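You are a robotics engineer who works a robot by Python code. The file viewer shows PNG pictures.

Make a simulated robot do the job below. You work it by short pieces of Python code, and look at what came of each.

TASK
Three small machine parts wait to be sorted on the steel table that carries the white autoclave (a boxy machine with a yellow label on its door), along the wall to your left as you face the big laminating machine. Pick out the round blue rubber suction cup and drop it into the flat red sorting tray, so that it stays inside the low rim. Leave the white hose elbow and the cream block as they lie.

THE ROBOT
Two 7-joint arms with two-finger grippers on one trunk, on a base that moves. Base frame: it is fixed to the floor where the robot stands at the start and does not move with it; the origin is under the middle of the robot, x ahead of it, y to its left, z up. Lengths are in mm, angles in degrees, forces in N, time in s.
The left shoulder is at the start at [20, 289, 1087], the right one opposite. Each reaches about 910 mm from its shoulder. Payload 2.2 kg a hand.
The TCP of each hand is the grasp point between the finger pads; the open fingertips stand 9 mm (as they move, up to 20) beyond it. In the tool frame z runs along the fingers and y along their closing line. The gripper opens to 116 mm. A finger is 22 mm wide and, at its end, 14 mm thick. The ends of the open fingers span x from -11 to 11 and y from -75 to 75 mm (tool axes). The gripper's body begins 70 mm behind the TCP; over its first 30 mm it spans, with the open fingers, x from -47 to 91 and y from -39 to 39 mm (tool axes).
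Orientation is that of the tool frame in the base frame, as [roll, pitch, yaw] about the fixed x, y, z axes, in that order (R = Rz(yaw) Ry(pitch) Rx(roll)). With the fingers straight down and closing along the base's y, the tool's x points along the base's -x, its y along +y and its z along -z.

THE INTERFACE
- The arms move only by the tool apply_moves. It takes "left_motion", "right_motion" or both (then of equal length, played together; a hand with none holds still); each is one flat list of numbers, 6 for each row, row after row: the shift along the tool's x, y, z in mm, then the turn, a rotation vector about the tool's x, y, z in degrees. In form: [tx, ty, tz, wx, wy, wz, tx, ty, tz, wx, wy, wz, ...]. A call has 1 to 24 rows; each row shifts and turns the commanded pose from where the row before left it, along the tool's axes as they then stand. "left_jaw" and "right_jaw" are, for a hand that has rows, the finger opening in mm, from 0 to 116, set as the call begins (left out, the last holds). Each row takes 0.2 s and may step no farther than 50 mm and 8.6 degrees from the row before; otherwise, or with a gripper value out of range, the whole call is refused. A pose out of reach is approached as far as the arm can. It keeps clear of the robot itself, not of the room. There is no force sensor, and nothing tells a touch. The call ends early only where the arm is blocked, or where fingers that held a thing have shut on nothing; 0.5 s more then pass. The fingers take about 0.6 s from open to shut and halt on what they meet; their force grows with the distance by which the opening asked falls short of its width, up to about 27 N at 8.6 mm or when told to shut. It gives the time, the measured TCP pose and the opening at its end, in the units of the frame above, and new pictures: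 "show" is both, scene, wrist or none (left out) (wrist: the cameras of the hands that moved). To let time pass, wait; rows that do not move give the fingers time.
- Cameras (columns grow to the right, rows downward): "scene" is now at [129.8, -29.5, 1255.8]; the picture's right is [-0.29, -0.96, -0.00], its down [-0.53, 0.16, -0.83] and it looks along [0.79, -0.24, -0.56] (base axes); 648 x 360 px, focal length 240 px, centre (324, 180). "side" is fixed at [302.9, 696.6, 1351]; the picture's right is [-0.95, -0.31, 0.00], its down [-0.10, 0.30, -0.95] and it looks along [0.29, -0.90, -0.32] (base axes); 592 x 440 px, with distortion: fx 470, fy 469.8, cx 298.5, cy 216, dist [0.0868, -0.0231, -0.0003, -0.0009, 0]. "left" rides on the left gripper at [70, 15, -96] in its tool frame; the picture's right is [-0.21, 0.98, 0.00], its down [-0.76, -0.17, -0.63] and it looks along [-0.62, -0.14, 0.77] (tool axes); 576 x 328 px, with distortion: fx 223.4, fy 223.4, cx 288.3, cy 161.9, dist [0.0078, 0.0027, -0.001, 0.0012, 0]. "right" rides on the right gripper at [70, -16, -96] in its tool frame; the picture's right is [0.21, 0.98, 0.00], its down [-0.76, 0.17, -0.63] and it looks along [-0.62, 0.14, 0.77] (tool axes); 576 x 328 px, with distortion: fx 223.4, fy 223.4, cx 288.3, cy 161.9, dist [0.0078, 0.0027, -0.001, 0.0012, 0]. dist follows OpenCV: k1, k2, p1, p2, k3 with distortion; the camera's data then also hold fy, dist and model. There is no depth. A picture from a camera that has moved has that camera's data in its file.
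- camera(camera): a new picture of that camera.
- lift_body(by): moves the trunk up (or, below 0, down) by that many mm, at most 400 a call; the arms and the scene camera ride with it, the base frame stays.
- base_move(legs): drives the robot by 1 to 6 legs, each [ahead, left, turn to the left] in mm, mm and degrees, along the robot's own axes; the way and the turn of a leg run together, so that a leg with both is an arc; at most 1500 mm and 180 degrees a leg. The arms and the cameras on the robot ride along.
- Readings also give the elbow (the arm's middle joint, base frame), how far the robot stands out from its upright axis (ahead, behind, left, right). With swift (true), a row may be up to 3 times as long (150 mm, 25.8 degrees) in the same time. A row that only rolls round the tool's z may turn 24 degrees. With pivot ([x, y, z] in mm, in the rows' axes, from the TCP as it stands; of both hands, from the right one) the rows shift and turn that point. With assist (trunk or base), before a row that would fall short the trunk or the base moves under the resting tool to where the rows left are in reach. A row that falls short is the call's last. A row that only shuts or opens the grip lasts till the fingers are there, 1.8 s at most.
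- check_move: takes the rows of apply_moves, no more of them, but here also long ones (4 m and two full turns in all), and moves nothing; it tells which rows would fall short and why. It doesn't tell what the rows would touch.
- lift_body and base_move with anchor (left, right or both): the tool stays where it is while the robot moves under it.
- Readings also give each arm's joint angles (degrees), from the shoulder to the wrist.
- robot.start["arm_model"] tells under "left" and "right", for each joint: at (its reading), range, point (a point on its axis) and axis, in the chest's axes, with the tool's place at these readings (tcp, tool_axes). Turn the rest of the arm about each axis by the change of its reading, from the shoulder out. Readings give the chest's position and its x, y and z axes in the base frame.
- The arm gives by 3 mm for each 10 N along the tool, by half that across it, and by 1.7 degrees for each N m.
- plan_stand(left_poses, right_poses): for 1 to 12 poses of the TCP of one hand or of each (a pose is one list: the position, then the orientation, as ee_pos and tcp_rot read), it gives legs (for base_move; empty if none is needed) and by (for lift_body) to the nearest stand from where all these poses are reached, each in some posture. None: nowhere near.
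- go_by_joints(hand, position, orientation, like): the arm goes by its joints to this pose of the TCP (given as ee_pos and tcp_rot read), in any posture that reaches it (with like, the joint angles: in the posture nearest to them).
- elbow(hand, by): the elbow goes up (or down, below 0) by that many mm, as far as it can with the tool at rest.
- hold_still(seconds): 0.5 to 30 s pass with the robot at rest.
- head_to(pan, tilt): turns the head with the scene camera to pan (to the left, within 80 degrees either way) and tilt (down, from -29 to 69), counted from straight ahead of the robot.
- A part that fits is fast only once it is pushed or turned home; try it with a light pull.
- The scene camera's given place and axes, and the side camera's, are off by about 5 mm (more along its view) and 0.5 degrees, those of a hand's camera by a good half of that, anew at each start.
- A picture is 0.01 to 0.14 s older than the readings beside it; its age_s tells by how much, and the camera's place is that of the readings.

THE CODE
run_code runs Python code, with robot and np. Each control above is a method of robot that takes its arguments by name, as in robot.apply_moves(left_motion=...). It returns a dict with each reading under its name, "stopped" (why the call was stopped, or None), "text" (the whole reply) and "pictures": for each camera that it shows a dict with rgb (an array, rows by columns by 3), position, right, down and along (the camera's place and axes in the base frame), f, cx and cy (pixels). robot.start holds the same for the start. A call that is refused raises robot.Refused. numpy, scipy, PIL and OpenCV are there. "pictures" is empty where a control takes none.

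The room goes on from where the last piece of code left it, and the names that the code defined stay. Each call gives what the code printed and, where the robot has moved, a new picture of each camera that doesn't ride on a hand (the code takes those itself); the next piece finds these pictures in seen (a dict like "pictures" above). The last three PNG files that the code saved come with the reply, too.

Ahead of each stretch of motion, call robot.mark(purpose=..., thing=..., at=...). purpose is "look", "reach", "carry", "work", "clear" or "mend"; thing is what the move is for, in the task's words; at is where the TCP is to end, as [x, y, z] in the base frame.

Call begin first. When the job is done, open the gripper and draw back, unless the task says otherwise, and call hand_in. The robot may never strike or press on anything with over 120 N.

Request:
begin()

```text
The code runs in /workdir/runs/start0.
clock: 0.0
left_ee_pos: [473.0, 35.8, 1184.8]
left_tcp_rot: [179.9, -0.1, -180.0]
left_opening: 114.5
left_joint angles: [156.8, -8.0, 32.3, 73.5, -6.0, -82.7, 33.5]
left_elbow: [184.6, 222.4, 1405.8]
right_ee_pos: [367.3, -300.2, 1158.7]
right_tcp_rot: [180.0, 0.0, -180.0]
right_opening: 114.5
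right_joint angles: [169.9, 39.1, 35.6, 111.8, -37.6, -85.4, 41.0]
right_elbow: [95.6, -501.8, 1373.4]
trunk travel left (down, up): [-230.0, 260.0]
robot x, y, heading: [1.9, 2.5, -0.1]
stands out: [526.0, 274.0, 351.0, 590.0]
chest position: [2.6, -2.1, 1085.2]
chest axes: [[1.0, 0.0, -0.0031], [0.0, 1.0, 0.0022], [0.0031, -0.0022, 1.0]]
head pan, tilt: [-16.9, 33.7]
at 0 s; pictures: scene, side
```

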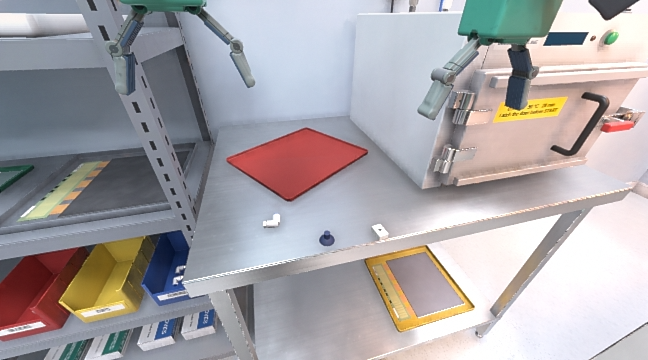

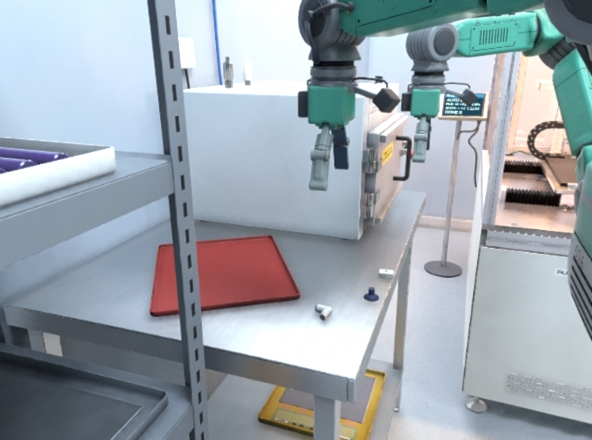

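```python
import cv2
from PIL import Image
S=robot.start
print(S.keys())
for k,p in S['pictures'].items():
    print(k,{a:b for a,b in p.items() if a!='rgb'})
def crop(p,box,sc,name):
    im=Image.fromarray(np.asarray(p['rgb']).astype(np.uint8)).crop(box)
    im=im.resize((im.width*sc,im.height*sc),Image.BICUBIC); im.save(name)
crop(S['pictures']['scene'],(250,195,410,265),8,'a.png')
crop(S['pictures']['side'],(300,255,410,335),10,'b.png')
r=robot.camera(camera='left')
L0=r['pictures']['left']
print({a:b for a,b in L0.items() if a!='rgb'})
crop(L0,(0,0,576,328),2,'c.png')
print(S['arm_model'])
```

```text
dict_keys(['stopped', 'text', 'clock', 'left_ee_pos', 'left_tcp_rot', 'left_opening', 'left_joint angles', 'left_elbow', 'right_ee_pos', 'right_tcp_rot', 'right_opening', 'right_joint angles', 'right_elbow', 'trunk travel left (down, up)', 'robot x, y, heading', 'stands out', 'chest position', 'chest axes', 'head pan, tilt', 'pictures', 'arm_model'])
scene {'position': array([ 129.8,  -29.5, 1255.8]), 'right': array([-0.2912, -0.9567, -0.0012]), 'down': array([-0.5337,  0.1635, -0.8297]), 'along': array([ 0.794 , -0.2409, -0.5582]), 'f': 239.6, 'cx': 324.0, 'cy': 180.0, 'age_s': 0.03}
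right {'position': array([ 297.8, -316.1, 1255.8]), 'right': array([-0.2149,  0.9767,  0.0018]), 'down': array([0.7572, 0.1655, 0.6319]), 'along': array([ 0.6168,  0.1372, -0.775 ]), 'f': 223.4, 'cx': 288.3, 'cy': 161.9, 'fy': 223.4, 'dist': array([ 0.0078,  0.0027, -0.001 ,  0.0012,  0.    ]), 'model': 'radial', 'age_s': 0.038}
left {'position': array([ 402.1,   51. , 1280.4]), 'right': array([2.140e-01, 9.768e-01, 3.000e-04]), 'down': array([ 0.757, -0.166,  0.632]), 'along': array([ 0.6174, -0.135 , -0.775 ]), 'f': 223.4, 'cx': 288.3, 'cy': 161.9, 'fy': 223.4, 'dist': array([ 0.0078,  0.0027, -0.001 ,  0.0012,  0.    ]), 'model': 'radial', 'age_s': 0.02}
side {'position': array([ 302.9,  696.6, 1351. ]), 'right': array([-0.9509, -0.3094,  0.    ]), 'down': array([-0.0992,  0.3049, -0.9472]), 'along': array([ 0.2931, -0.9007, -0.3207]), 'f': 470.0, 'cx': 298.5, 'cy': 216.0, 'fy': 469.8, 'dist': array([ 0.0868, -0.0231, -0.0003, -0.0009,  0.    ]), 'model': 'radial', 'age_s': 0.04}
{'position': array([ 402.1,   51. , 1280.4]), 'right': array([2.140e-01, 9.768e-01, 3.000e-04]), 'down': array([ 0.757, -0.166,  0.632]), 'along': array([ 0.6174, -0.135 , -0.775 ]), 'f': 223.4, 'cx': 288.3, 'cy': 161.9, 'fy': 223.4, 'dist': array([ 0.0078,  0.0027, -0.001 ,  0.0012,  0.    ]), 'model': 'radial', 'age_s': 0.02}
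{'left': {'at': [156.82, -7.96, 32.32, 73.47, -5.96, -82.68, 33.45], 'range': [[-66.0, 170.0], [-23.0, 147.0], [-147.0, 147.0], [2.0, 144.0], [-164.0, 164.0], [-115.0, 115.0], [-172.0, 172.0]], 'point': [[16.7, 218.0, 0.6], [16.7, 291.0, 0.4], [58.9, 276.1, 100.0], [181.0, 224.8, 319.9], [275.0, 166.5, 337.8], [464.2, 41.5, 310.0], [464.5, 41.3, 255.0]], 'axis': [[0.0, -1.0, 0.0022], [-0.9204, 0.0009, 0.3909], [-0.3871, 0.1364, -0.9119], [0.5378, 0.8367, -0.1031], [-0.8281, 0.5473, 0.1213], [-0.5513, -0.8343, 0.0], [-0.0051, 0.0034, 1.0]], 'slides': [False, False, False, False, False, False, False], 'tcp': [465.2, 40.8, 102.4], 'tool_axes': [[-1.0, 0.0001, -0.0051], [0.0001, 1.0, -0.0034], [0.0051, -0.0034, -1.0]]}, 'right': {'at': [169.94, 39.11, 35.64, 111.76, -37.62, -85.43, 40.99], 'range': [[-66.0, 170.0], [-23.0, 147.0], [-147.0, 147.0], [2.0, 144.0], [-164.0, 164.0], [-115.0, 115.0], [-172.0, 172.0]], 'point': [[16.7, -213.2, 1.6], [16.7, -286.2, 1.7], [31.2, -354.9, 85.3], [92.2, -501.0, 287.4], [187.0, -443.8, 303.8], [359.0, -294.5, 286.0], [359.3, -294.7, 231.0]], 'axis': [[0.0, -1.0, 0.0022], [0.9852, -0.0004, -0.1717], [0.1332, -0.6292, 0.7658], [-0.486, 0.6319, 0.6037], [0.7528, 0.6536, -0.0781], [0.6559, -0.7548, 0.0061], [0.0052, -0.0036, -1.0]], 'slides': [False, False, False, False, False, False, False], 'tcp': [360.1, -295.2, 78.3], 'tool_axes': [[-1.0, -0.0001, -0.0052], [-0.0001, 1.0, -0.0036], [0.0052, -0.0036, -1.0]]}}
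at 0 s; pictures: a.png, b.png, c.png
```

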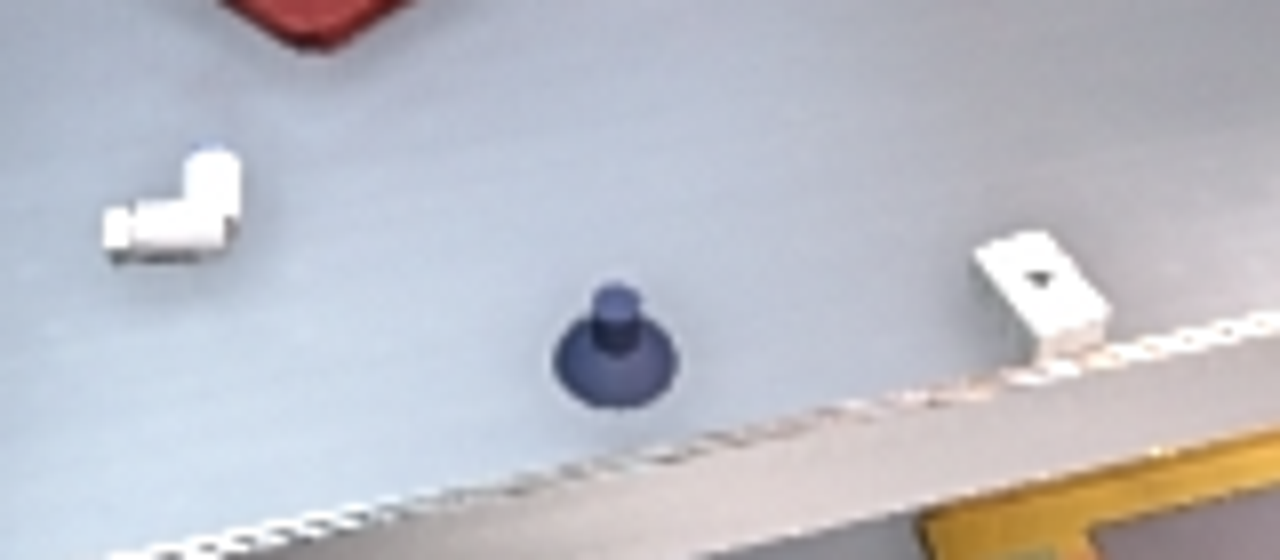

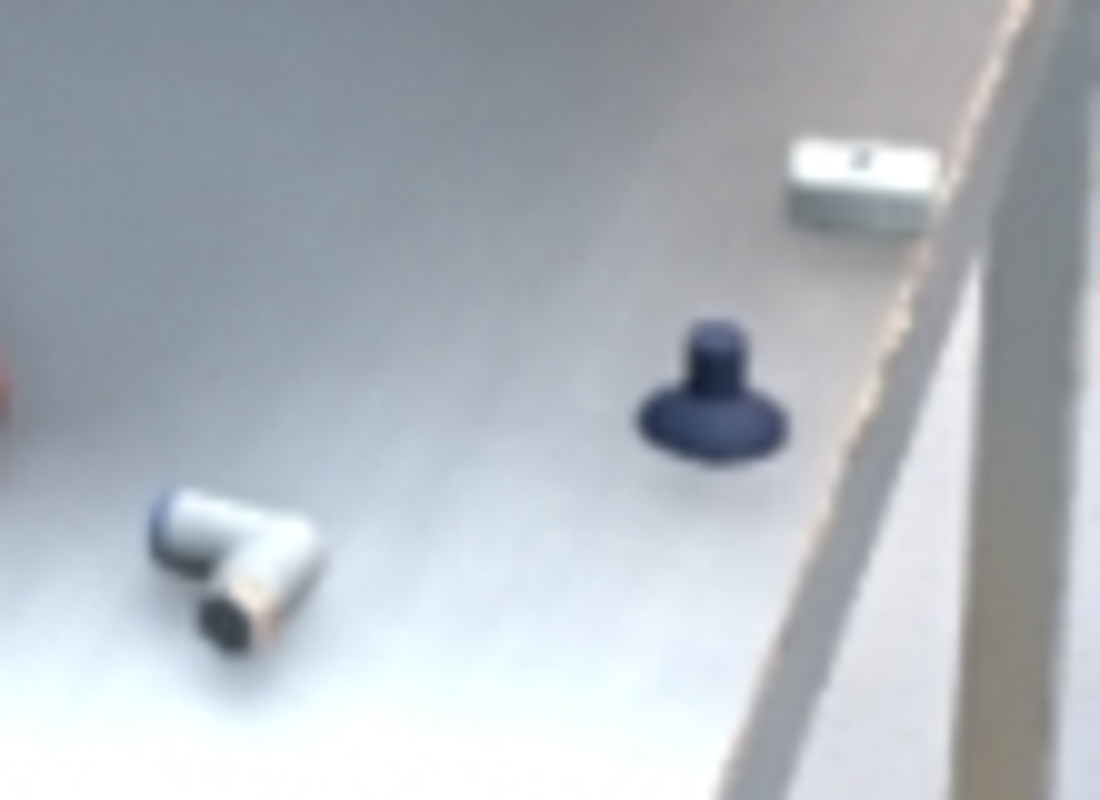

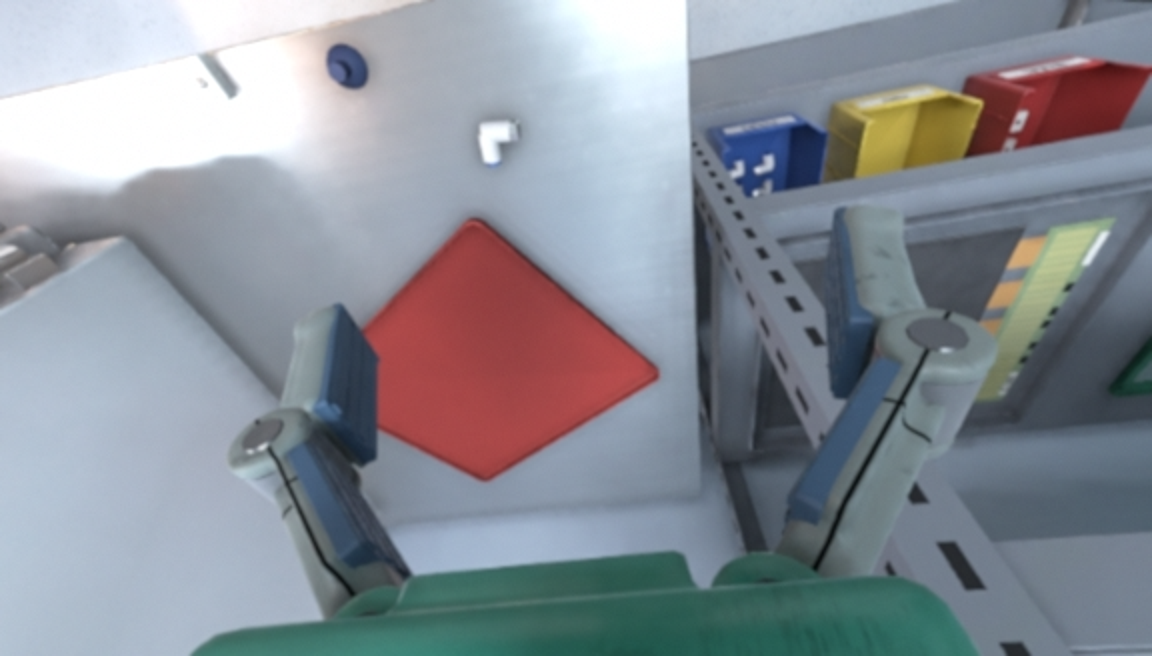

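```python
P=S['pictures']
def ray(p,u,v):
    K=np.array([[p['f'],0,p['cx']],[0,p.get('fy',p['f']),p['cy']],[0,0,1]])
    d=np.array(p.get('dist',np.zeros(5)),float)
    x,y=cv2.undistortPoints(np.array([[[u,v]]],float),K,d)[0,0]
    r=x*p['right']+y*p['down']+p['along']
    return np.array(p['position'],float),r/np.linalg.norm(r)
def proj(p,X):
    K=np.array([[p['f'],0,p['cx']],[0,p.get('fy',p['f']),p['cy']],[0,0,1]])
    d=np.array(p.get('dist',np.zeros(5)),float)
    q=np.array([p['right'],p['down'],p['along']])@(np.array(X,float)-p['position'])
    return cv2.projectPoints(q[None],np.zeros(3),np.zeros(3),K,d)[0][0,0]
def tri(rs):
    A=sum(np.eye(3)-np.outer(d,d) for o,d in rs); b=sum((np.eye(3)-np.outer(d,d))@o for o,d in rs)
    X=np.linalg.solve(A,b)
    return X.round(1),[round(float(np.linalg.norm(np.cross(X-o,d))),1) for o,d in rs]
def onz(p,u,v,z):
    o,d=ray(p,u,v); return (o+d*(z-o[2])/d[2]).round(1)
sc,sd,le=P['scene'],P['side'],L0
print('top',tri([ray(sc,250+617/8-.5,195+300/8-.5),ray(sd,300+71.7-.5,255+33.5-.5),ray(le,339/2-.5,69/2-.5)]))
print('base',tri([ray(sc,250+617/8-.5,195+362/8-.5),ray(sd,300+71.4-.5,255+42.4-.5),ray(le,348/2-.5,66/2-.5)]))
print('block',tri([ray(sc,250+1040/8-.5,195+277/8-.5),ray(sd,300+86.2-.5,255+16-.5),ray(le,201/2-.5,83/2-.5)]))
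print('tray near',tri([ray(sc,289,200),ray(sd,299,296),ray(le,237.5,109)]))
print('tray left',tri([ray(sc,226.5,159),ray(sd,150,313),ray(le,329,187)]))
print('tray far',tri([ray(sc,306,127),ray(sd,159,245),ray(le,242.5,240)]))
print('tray right',tri([ray(sc,368,151),ray(sd,272,235)]))
print('autoclave corner',tri([ray(sc,421,189),ray(sd,360,240),ray(le,62,119)]))
crop(P['right'],(0,0,576,328),2,'a.png')
crop(sc,(0,0,648,360),2,'b.png')
crop(sd,(0,0,592,440),2,'c.png')
```

```text
top (array([ 424.3, -123. ,  929.9]), [2.9, 2.7, 1.0])
base (array([ 424.5, -124.1,  910. ]), [1.9, 2.9, 1.1])
block (array([ 411.2, -226. ,  921.9]), [1.1, 2.7, 1.7])
tray near (array([555.1, -75.3, 915.6]), [2.9, 3.1, 1.2])
tray left (array([788.5,  63.9, 916.7]), [5.5, 3.5, 2.4])
tray far (array([ 951.1, -207.9,  920.7]), [5.8, 2.6, 3.2])
tray right (array([ 713.4, -345.8,  922.5]), [1.2, 1.2])
autoclave corner (array([ 499.6, -380.8,  922.9]), [0.5, 6.2, 5.8])
at 0 s; pictures: a.png, b.png, c.png
```

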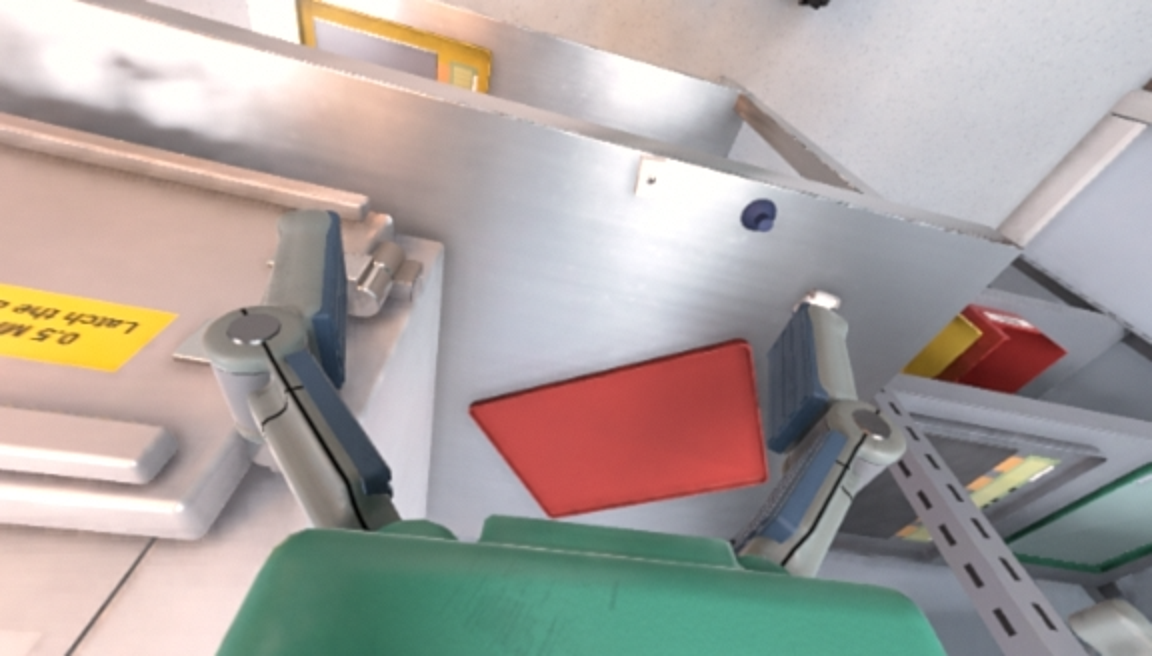

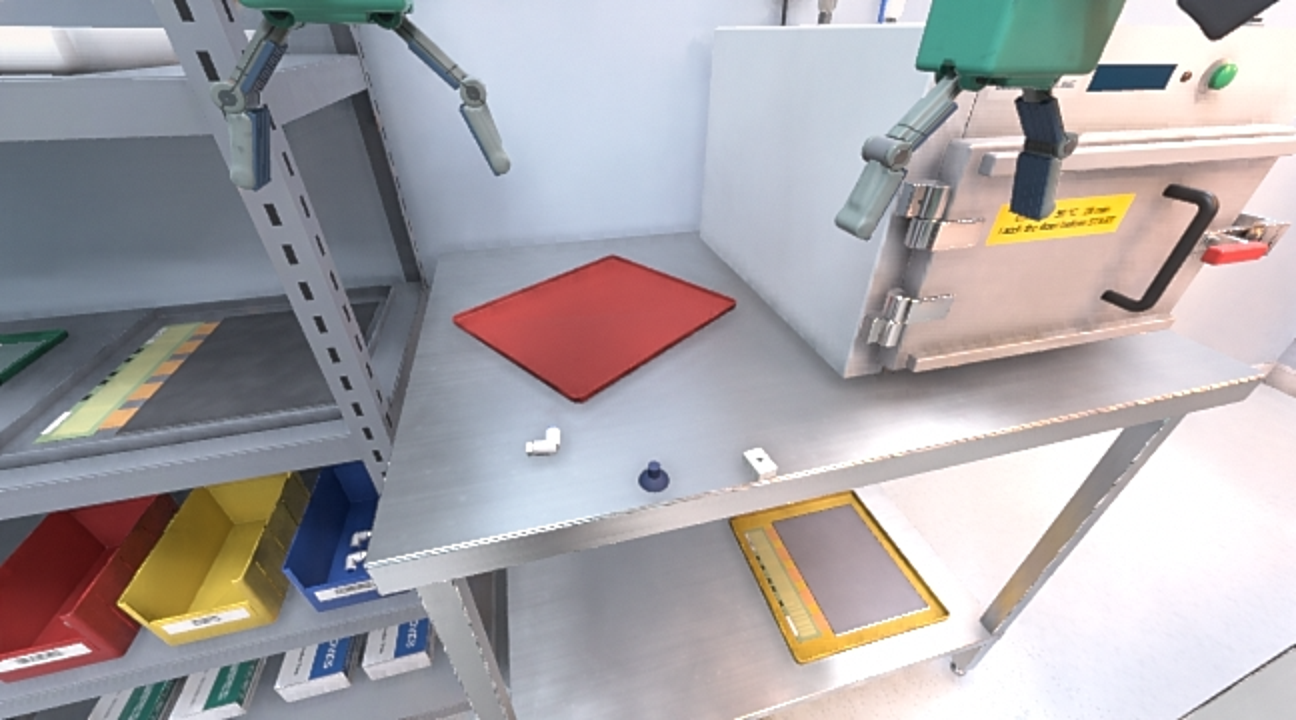

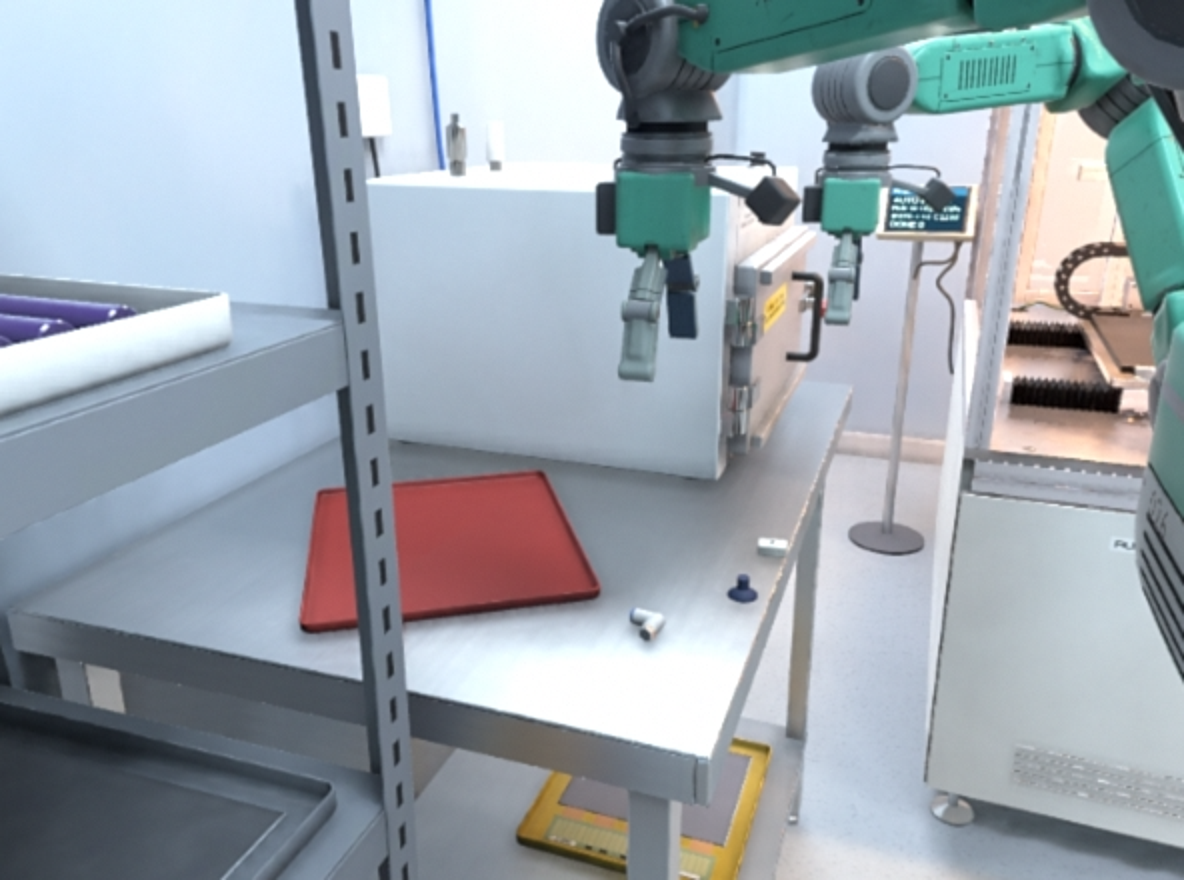

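```python
from scipy.spatial.transform import Rotation as Rot
ri=P['right']
crop(ri,(360,90,400,125),20,'a.png')
crop(le,(155,15,195,50),20,'b.png')
def Rm(rpy): return Rot.from_euler('xyz',rpy,degrees=True)
def rows_from(p0,R0,pts,Rs):
    out=[];p=np.array(p0,float);R=R0
    for q,Q in zip(pts,Rs):
        out+=list(R.inv().apply(np.array(q)-p))+list((R.inv()*Q).as_rotvec(degrees=True))
        p=np.array(q,float);R=Q
    return [float(x) for x in out]
Rd=Rm([180,0,180])
m=rows_from(S['right_ee_pos'],Rm(S['right_tcp_rot']),[(424,-123,1000),(424,-123,938),(450,-130,1000),(660,-125,1000),(680,-120,945),(640,-140,1050)],[Rd]*6)
print(robot.check_move(right_motion=m)['text'])
```

```text
every row is in reach
at 0 s; pictures: scene, side, a.png, b.png
```

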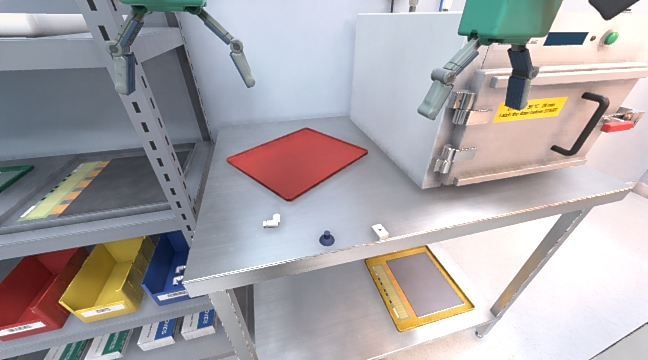

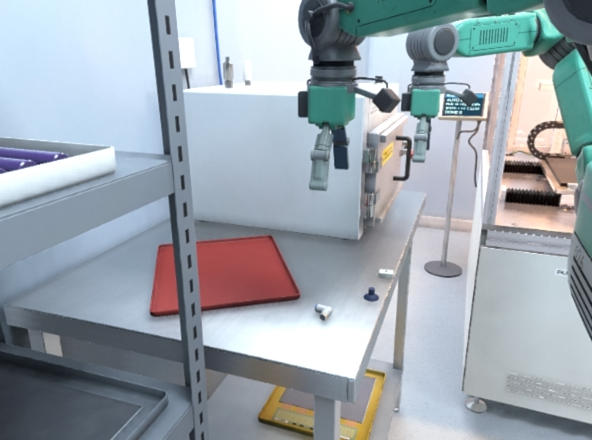

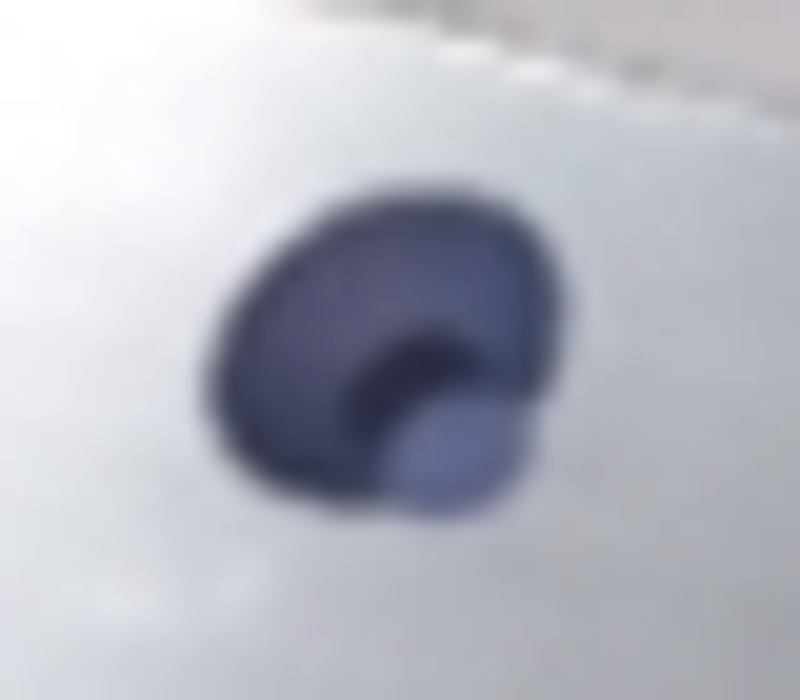

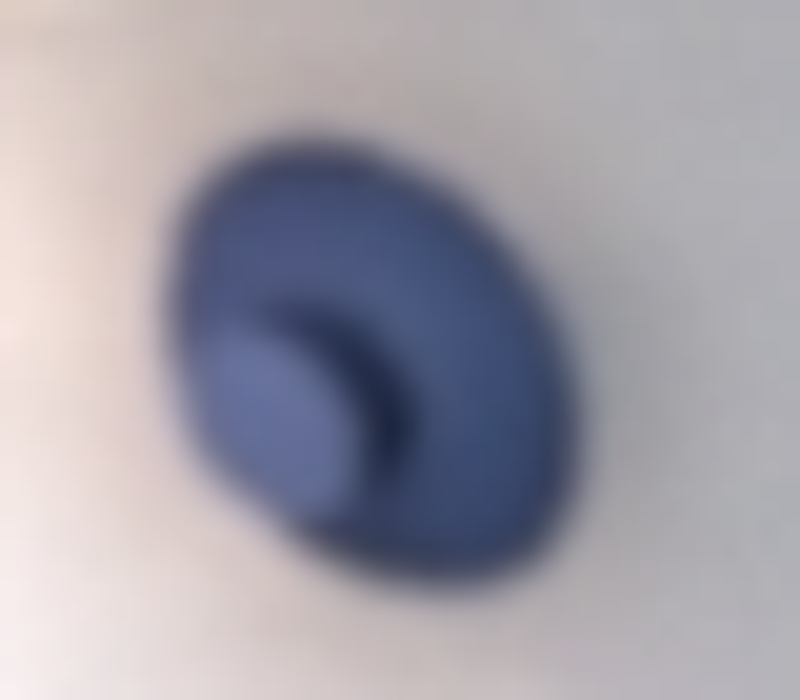

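```python
top_r=[ray(sc,250+617/8-.5,195+300/8-.5),ray(sd,300+71.7-.5,255+33.5-.5),ray(le,155+272/20-.5,15+425/20-.5),ray(ri,360+457/20-.5,90+455/20-.5)]
base_r=[ray(sc,250+617/8-.5,195+362/8-.5),ray(sd,300+71.4-.5,255+42.4-.5),ray(le,155+375/20-.5,15+362/20-.5),ray(ri,360+385/20-.5,90+350/20-.5)]
print(tri(top_r),tri(base_r),tri(top_r[2:]),tri(base_r[2:]))
from scipy.special import comb
def bez(ctrl,n,ease=True):
    c=np.array(ctrl,float);k=len(c)-1
    t=np.linspace(0,1,400)[:,None]
    B=sum(comb(k,i)*t**i*(1-t)**(k-i)*c[i] for i in range(k+1))
    s=np.r_[0,np.cumsum(np.linalg.norm(np.diff(B,axis=0),axis=1))];s/=s[-1]
    u=np.arange(1,n+1)/n
    if ease: u=0.25*u+0.75*(3*u**2-2*u**3)
    return np.array([np.interp(u,s,B[:,j]) for j in range(3)]).T
cup=(tri(top_r)[0]+tri(base_r)[0])/2
p0=np.array(S['right_ee_pos']);goal=np.array([cup[0],cup[1],985.])
pts=bez([p0,(cup[0]-10,cup[1]-15,1070),goal],11)
robot.mark(purpose='reach',thing='blue rubber suction cup',at=[float(cup[0]),float(cup[1]),938.])
r=robot.apply_moves(right_motion=rows_from(p0,Rm(S['right_tcp_rot']),pts,[Rd]*len(pts)),right_jaw=42,show='both')
print(r['text'])
R1=r['pictures']['right']
crop(R1,(0,0,576,328),2,'a.png')
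```

```text
(array([ 426.9, -128. ,  925.5]), [4.4, 3.9, 1.3, 3.5]) (array([ 426.4, -127.9,  906.1]), [4.0, 3.7, 1.2, 3.5]) (array([ 428. , -129.2,  921.2]), [1.2, 1.2]) (array([ 427.5, -129.1,  902.2]), [1.5, 1.5])
clock: 3.3
left_ee_pos: [472.7, 36.0, 1184.4]
left_tcp_rot: [179.9, -0.1, -180.0]
left_opening: 114.5
left_joint angles: [156.9, -8.1, 32.4, 73.4, -5.9, -82.9, 33.6]
left_elbow: [186.4, 220.5, 1405.8]
right_ee_pos: [426.2, -125.1, 988.3]
right_tcp_rot: [180.0, -0.3, -179.9]
right_opening: 40.4
right_joint angles: [141.1, 17.5, 46.9, 110.6, -45.7, -59.9, 61.2]
right_elbow: [258.0, -375.9, 1346.1]
right joints allow a turn about the tool's z of: [160.0, -250.0]
trunk travel left (down, up): [-230.0, 260.0]
robot x, y, heading: [1.9, 2.5, -0.1]
stands out: [526.0, 274.0, 352.0, 453.0]
chest position: [4.0, -1.9, 1085.7]
chest axes: [[1.0, 0.0, -0.0037], [0.0, 1.0, 0.001], [0.0037, -0.001, 1.0]]
head pan, tilt: [-16.9, 33.7]
at 3 s; pictures: scene, side, a.png
```

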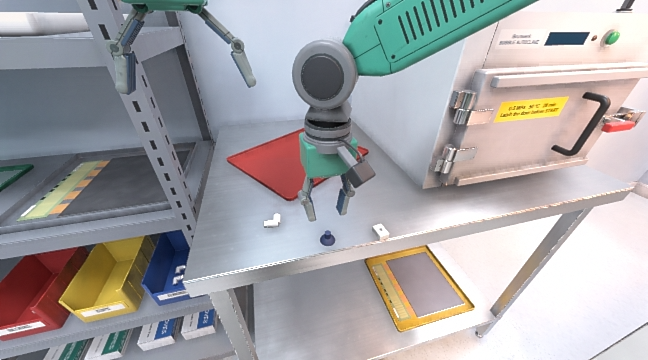

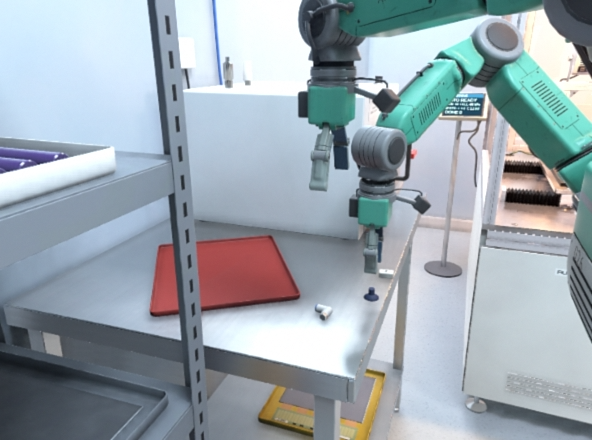

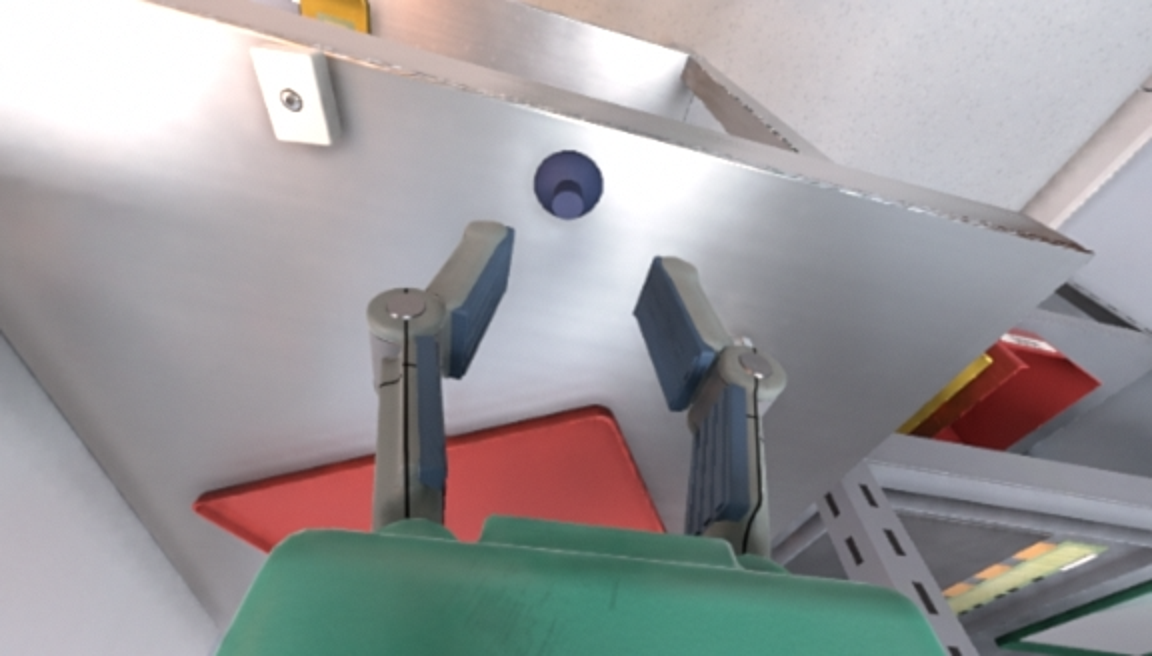

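```python
r1=r
crop(R1,(260,68,310,118),16,'a.png')
crop(r['pictures']['side'],(345,225,405,310),12,'b.png')
crop(r['pictures']['scene'],(295,185,360,255),14,'c.png')
print({a:b for a,b in R1.items() if a!='rgb'})
T=np.array(r['right_ee_pos'])
for e in (9,15,20):
    for sy in (-1,1):
        print(e,sy,[ (proj(R1,T+[sx,sy*20.2,-e])*2+1).round(0) for sx in (-11,11)],
        [((proj(r['pictures']['side'],T+[sx,sy*27,-e])+.5-[345,225])*12).round(0) for sx in (-11,11)],
        ((proj(r['pictures']['scene'],T+[-11,sy*27,-e])+.5-[295,185])*14).round(0))
```

```text
Traceback (most recent call last):
  File "code5", line 4, in <module>
    crop(r['pictures']['side'],(345,225,405,310),12,'b.png')
         ~~~~~~~~~~~~~^^^^^^^^
KeyError: 'side'
at 3 s; pictures: a.png
```

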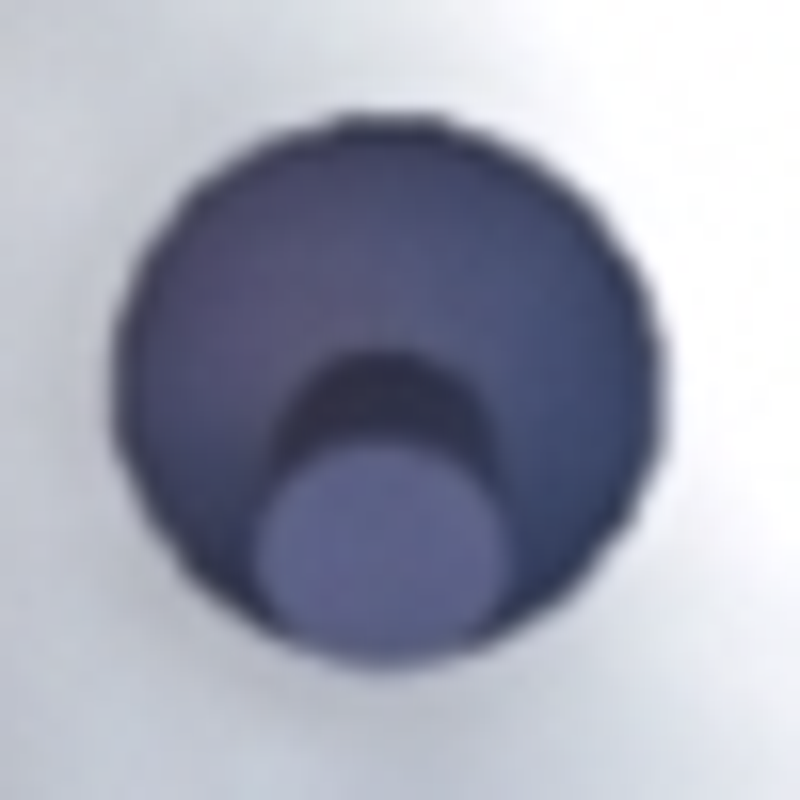

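```python
sd1=robot.camera(camera='side')['pictures']['side']; sc1=r1['pictures']['scene']
crop(sd1,(345,225,405,310),12,'b.png')
crop(sc1,(295,185,360,255),14,'c.png')
print({a:b for a,b in R1.items() if a!='rgb'})
T=np.array(r1['right_ee_pos'])
for e in (9,15,20):
    for sy in (-1,1):
        print(e,sy,[ (proj(R1,T+[sx,sy*20.2,-e])*2+1).round(0) for sx in (-11,11)],
        [((proj(sd1,T+[sx,sy*27,-e])+.5-[345,225])*12).round(0) for sx in (-11,11)],
        ((proj(sc1,T+[-11,sy*27,-e])+.5-[295,185])*14).round(0))
t1=ray(R1,260+383/16-.5,68+555/16-.5); b1=ray(R1,260+388/16-.5,68+385/16-.5)
print('top',tri(top_r+[t1]),tri([top_r[3],t1]),tri(top_r[2:]+[t1]))
print('base',tri(base_r+[b1]),tri([base_r[3],b1]),tri(base_r[2:]+[b1]))
for z in (900,904,908):
    a=onz(R1,260+110/16-.5,68+385/16-.5,z);b=onz(R1,260+667/16-.5,68+385/16-.5,z);print(z,np.linalg.norm(a-b),(a+b)/2)
for z in (918,922,926):
    a=onz(R1,260+254/16-.5,68+555/16-.5,z);b=onz(R1,260+513/16-.5,68+555/16-.5,z);print(z,np.linalg.norm(a-b),(a+b)/2)
```

```text
{'position': array([ 358.6, -139.6, 1084.3]), 'right': array([-0.216 ,  0.9764,  0.0011]), 'down': array([0.7587, 0.1671, 0.6296]), 'along': array([ 0.6146,  0.1368, -0.7769]), 'f': 223.4, 'cx': 288.3, 'cy': 161.9, 'fy': 223.4, 'dist': array([ 0.0078,  0.0027, -0.001 ,  0.0012,  0.    ]), 'model': 'radial', 'age_s': 0.016}
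9 -1 [array([508., 231.]), array([499., 299.])] [array([409., 405.]), array([274., 388.])] [707. 400.]
9 1 [array([657., 261.]), array([633., 323.])] [array([354., 540.]), array([212., 521.])] [280. 489.]
15 -1 [array([511., 221.]), array([502., 287.])] [array([407., 439.]), array([272., 421.])] [704. 436.]
15 1 [array([654., 250.]), array([631., 311.])] [array([352., 576.]), array([210., 557.])] [281. 526.]
20 -1 [array([513., 213.]), array([504., 278.])] [array([406., 467.]), array([271., 449.])] [702. 466.]
20 1 [array([652., 241.]), array([630., 301.])] [array([351., 606.]), array([209., 586.])] [282. 557.]
top (array([ 427.2, -127.9,  925.7]), [4.1, 4.2, 1.4, 3.6, 1.2]) (array([ 431.4, -127.2,  917.7]), [0.7, 0.7]) (array([ 428.6, -128.5,  922.1]), [1.7, 1.3, 1.7])
base (array([ 426.7, -127.9,  906.2]), [3.7, 4.0, 1.4, 3.5, 1.3]) (array([ 430.8, -127.4,  898.6]), [0.3, 0.3]) (array([ 428.1, -128.5,  903. ]), [2.0, 1.4, 1.5])
900 29.383328606541518 [ 430.55 -127.45  900.  ]
904 28.775857936819197 [ 429.   -127.65  904.  ]
908 28.146935890075124 [ 427.4  -127.95  908.  ]
918 12.69054766351713 [ 431.95 -127.1   918.  ]
922 12.495199078045935 [ 430.15 -127.4   922.  ]
926 12.083045973594562 [ 428.4 -127.7  926. ]
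at 3 s; pictures: b.png, c.png
```

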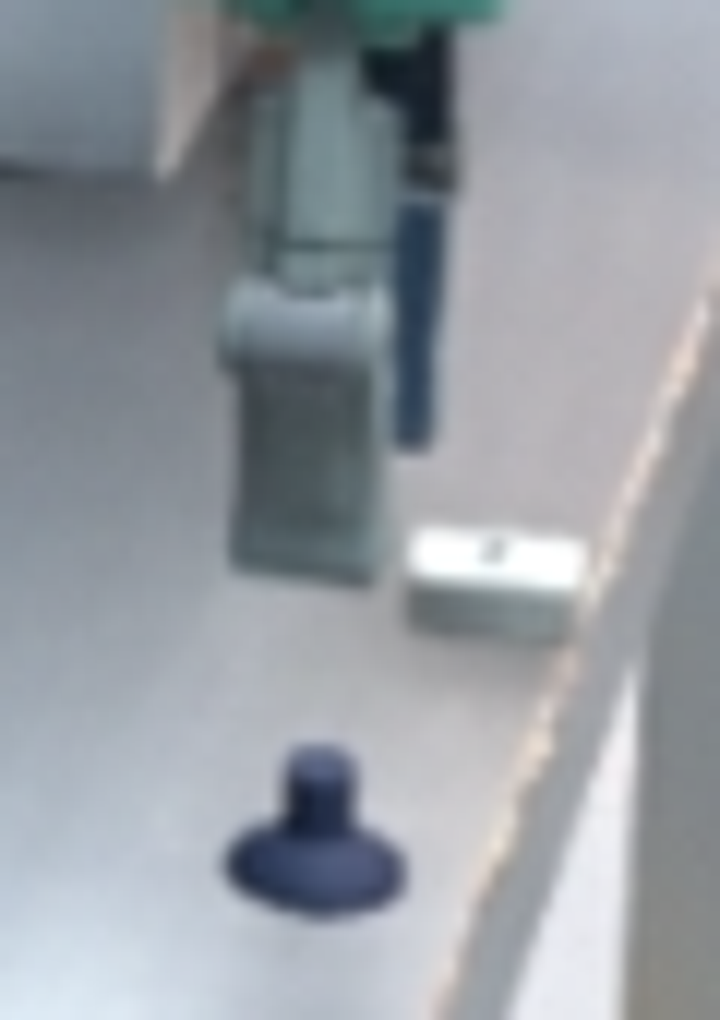

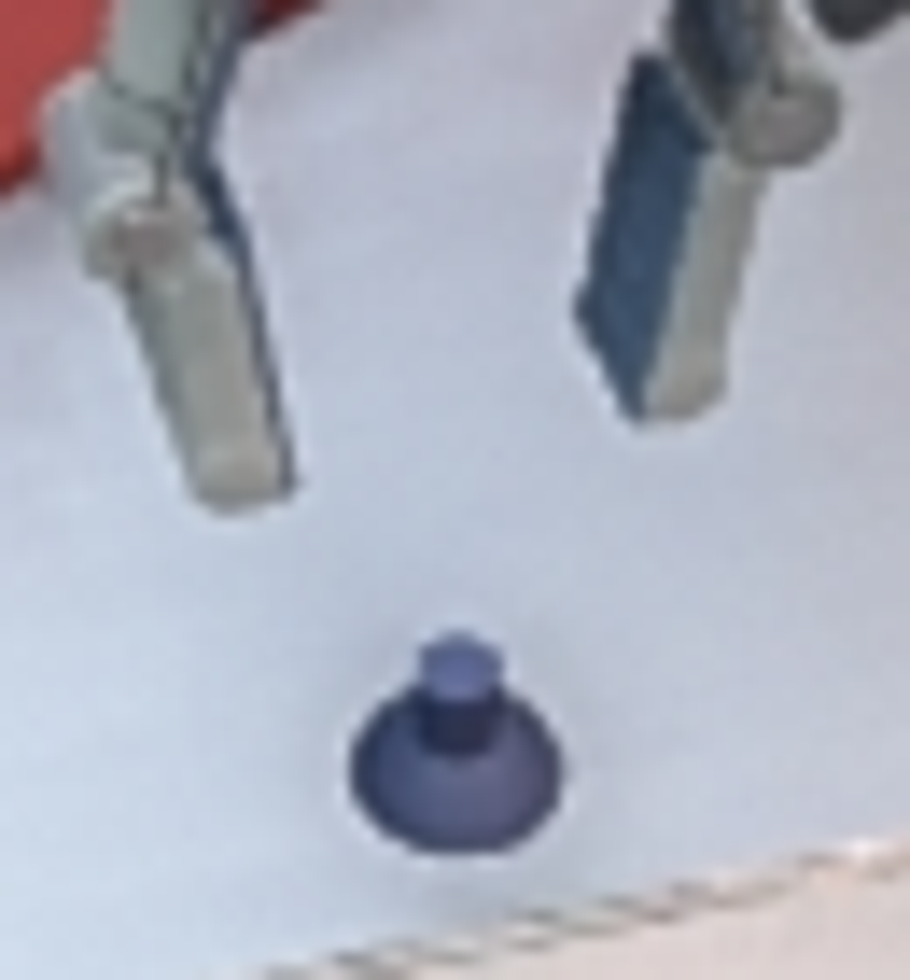

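```python
for nm,(u,v),(us,vs),w in (('top',(322,762),(460,667),t1),('base',(316,868),(457,770),b1)):
    a=ray(sd1,345+(u-22)/12-.5,225+(v+17)/12-.5)
    b=ray(sc1,295+(us+33)/14-.5,185+(vs+47)/14-.5)
    print(nm,tri([a,w]),tri([a,b,w]),tri([a,b]))
```

```text
top (array([ 427.7, -127.4,  923. ]), [1.8, 1.8]) (array([ 427.3, -128.3,  921.8]), [1.1, 1.9, 2.8]) (array([ 426.1, -129.1,  921.1]), [0.4, 0.4])
base (array([ 427.6, -127.6,  903.5]), [1.5, 1.5]) (array([ 427.1, -128.3,  902.2]), [0.8, 1.9, 2.5]) (array([ 425.9, -128.9,  901.7]), [0.7, 0.7])
at 3 s; pictures: none, as the robot has not moved
```

```python
c=robot.camera(camera='right'); print(c.get('right_ee_pos'),c.get('right_tcp_rot'))
now=np.array(c.get('right_ee_pos',r1['right_ee_pos']))
cmd=(now+goal)/2   # between the reading and the last aim
G=np.array([428.,-127.8,931.])
pts=bez([cmd,(G[0],G[1],960),G],5)
robot.mark(purpose='reach',thing='blue rubber suction cup',at=G.tolist())
r=robot.apply_moves(right_motion=rows_from(cmd,Rd,pts,[Rd]*len(pts)),show='wrist')
print(r['stopped'],r['right_ee_pos'],r['right_tcp_rot'],r['right_opening'])
R2=r['pictures']['right']
crop(R2,(200,70,380,210),6,'a.png')
crop(robot.camera(camera='side')['pictures']['side'],(345,245,405,315),12,'b.png')
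```

```text
None None
None [426.8, -128.1, 932.1] [180.0, -0.3, -179.8] 40.4
at 5 s; pictures: scene, side, a.png, b.png
```

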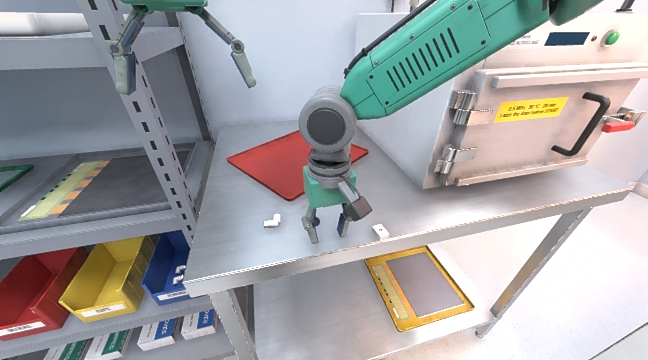

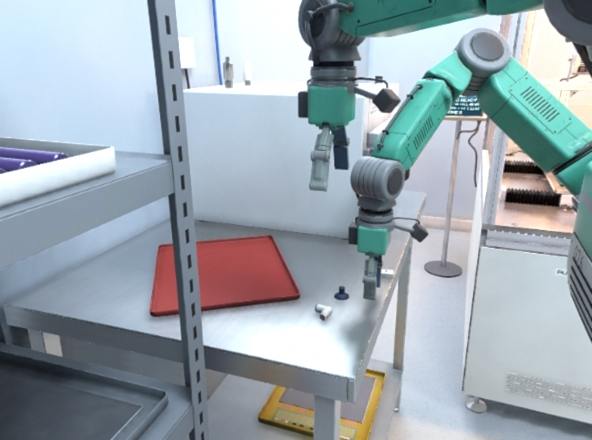

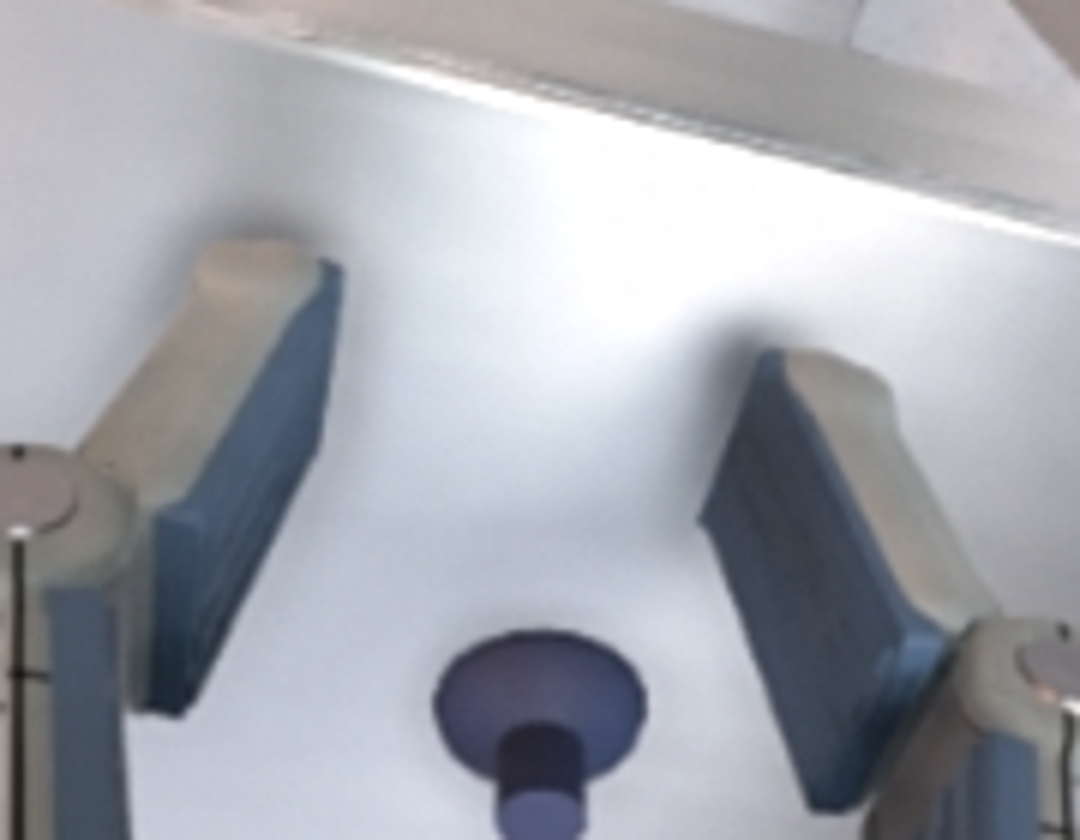

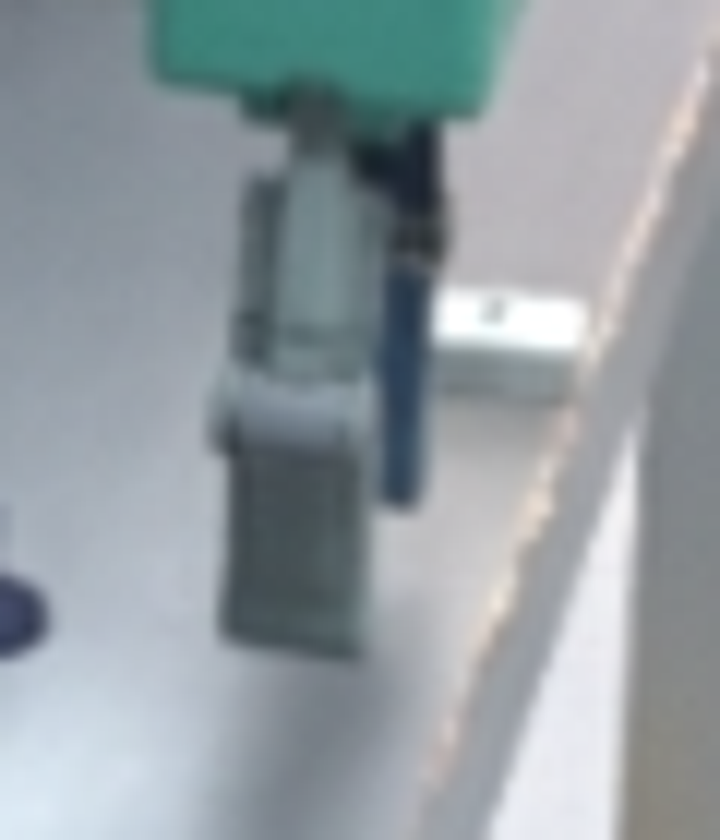

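```python
R3=robot.camera(camera='right')['pictures']['right']
sd3=robot.camera(camera='side')['pictures']['side']
le3=robot.camera(camera='left')['pictures']['left']
crop(R3,(265,168,315,218),16,'a.png')
crop(sd3,(300,255,410,335),10,'b.png')
im=np.vstack([R3['rgb'],le3['rgb']]).astype(np.uint8)
Image.fromarray(im).resize((1152,1312),Image.BICUBIC).save('c.png')
print(R3['position'],R2['position'])
```

```text
[ 358.8 -144.4 1029. ] [ 358.8 -144.4 1029. ]
at 5 s; pictures: a.png, b.png, c.png
```

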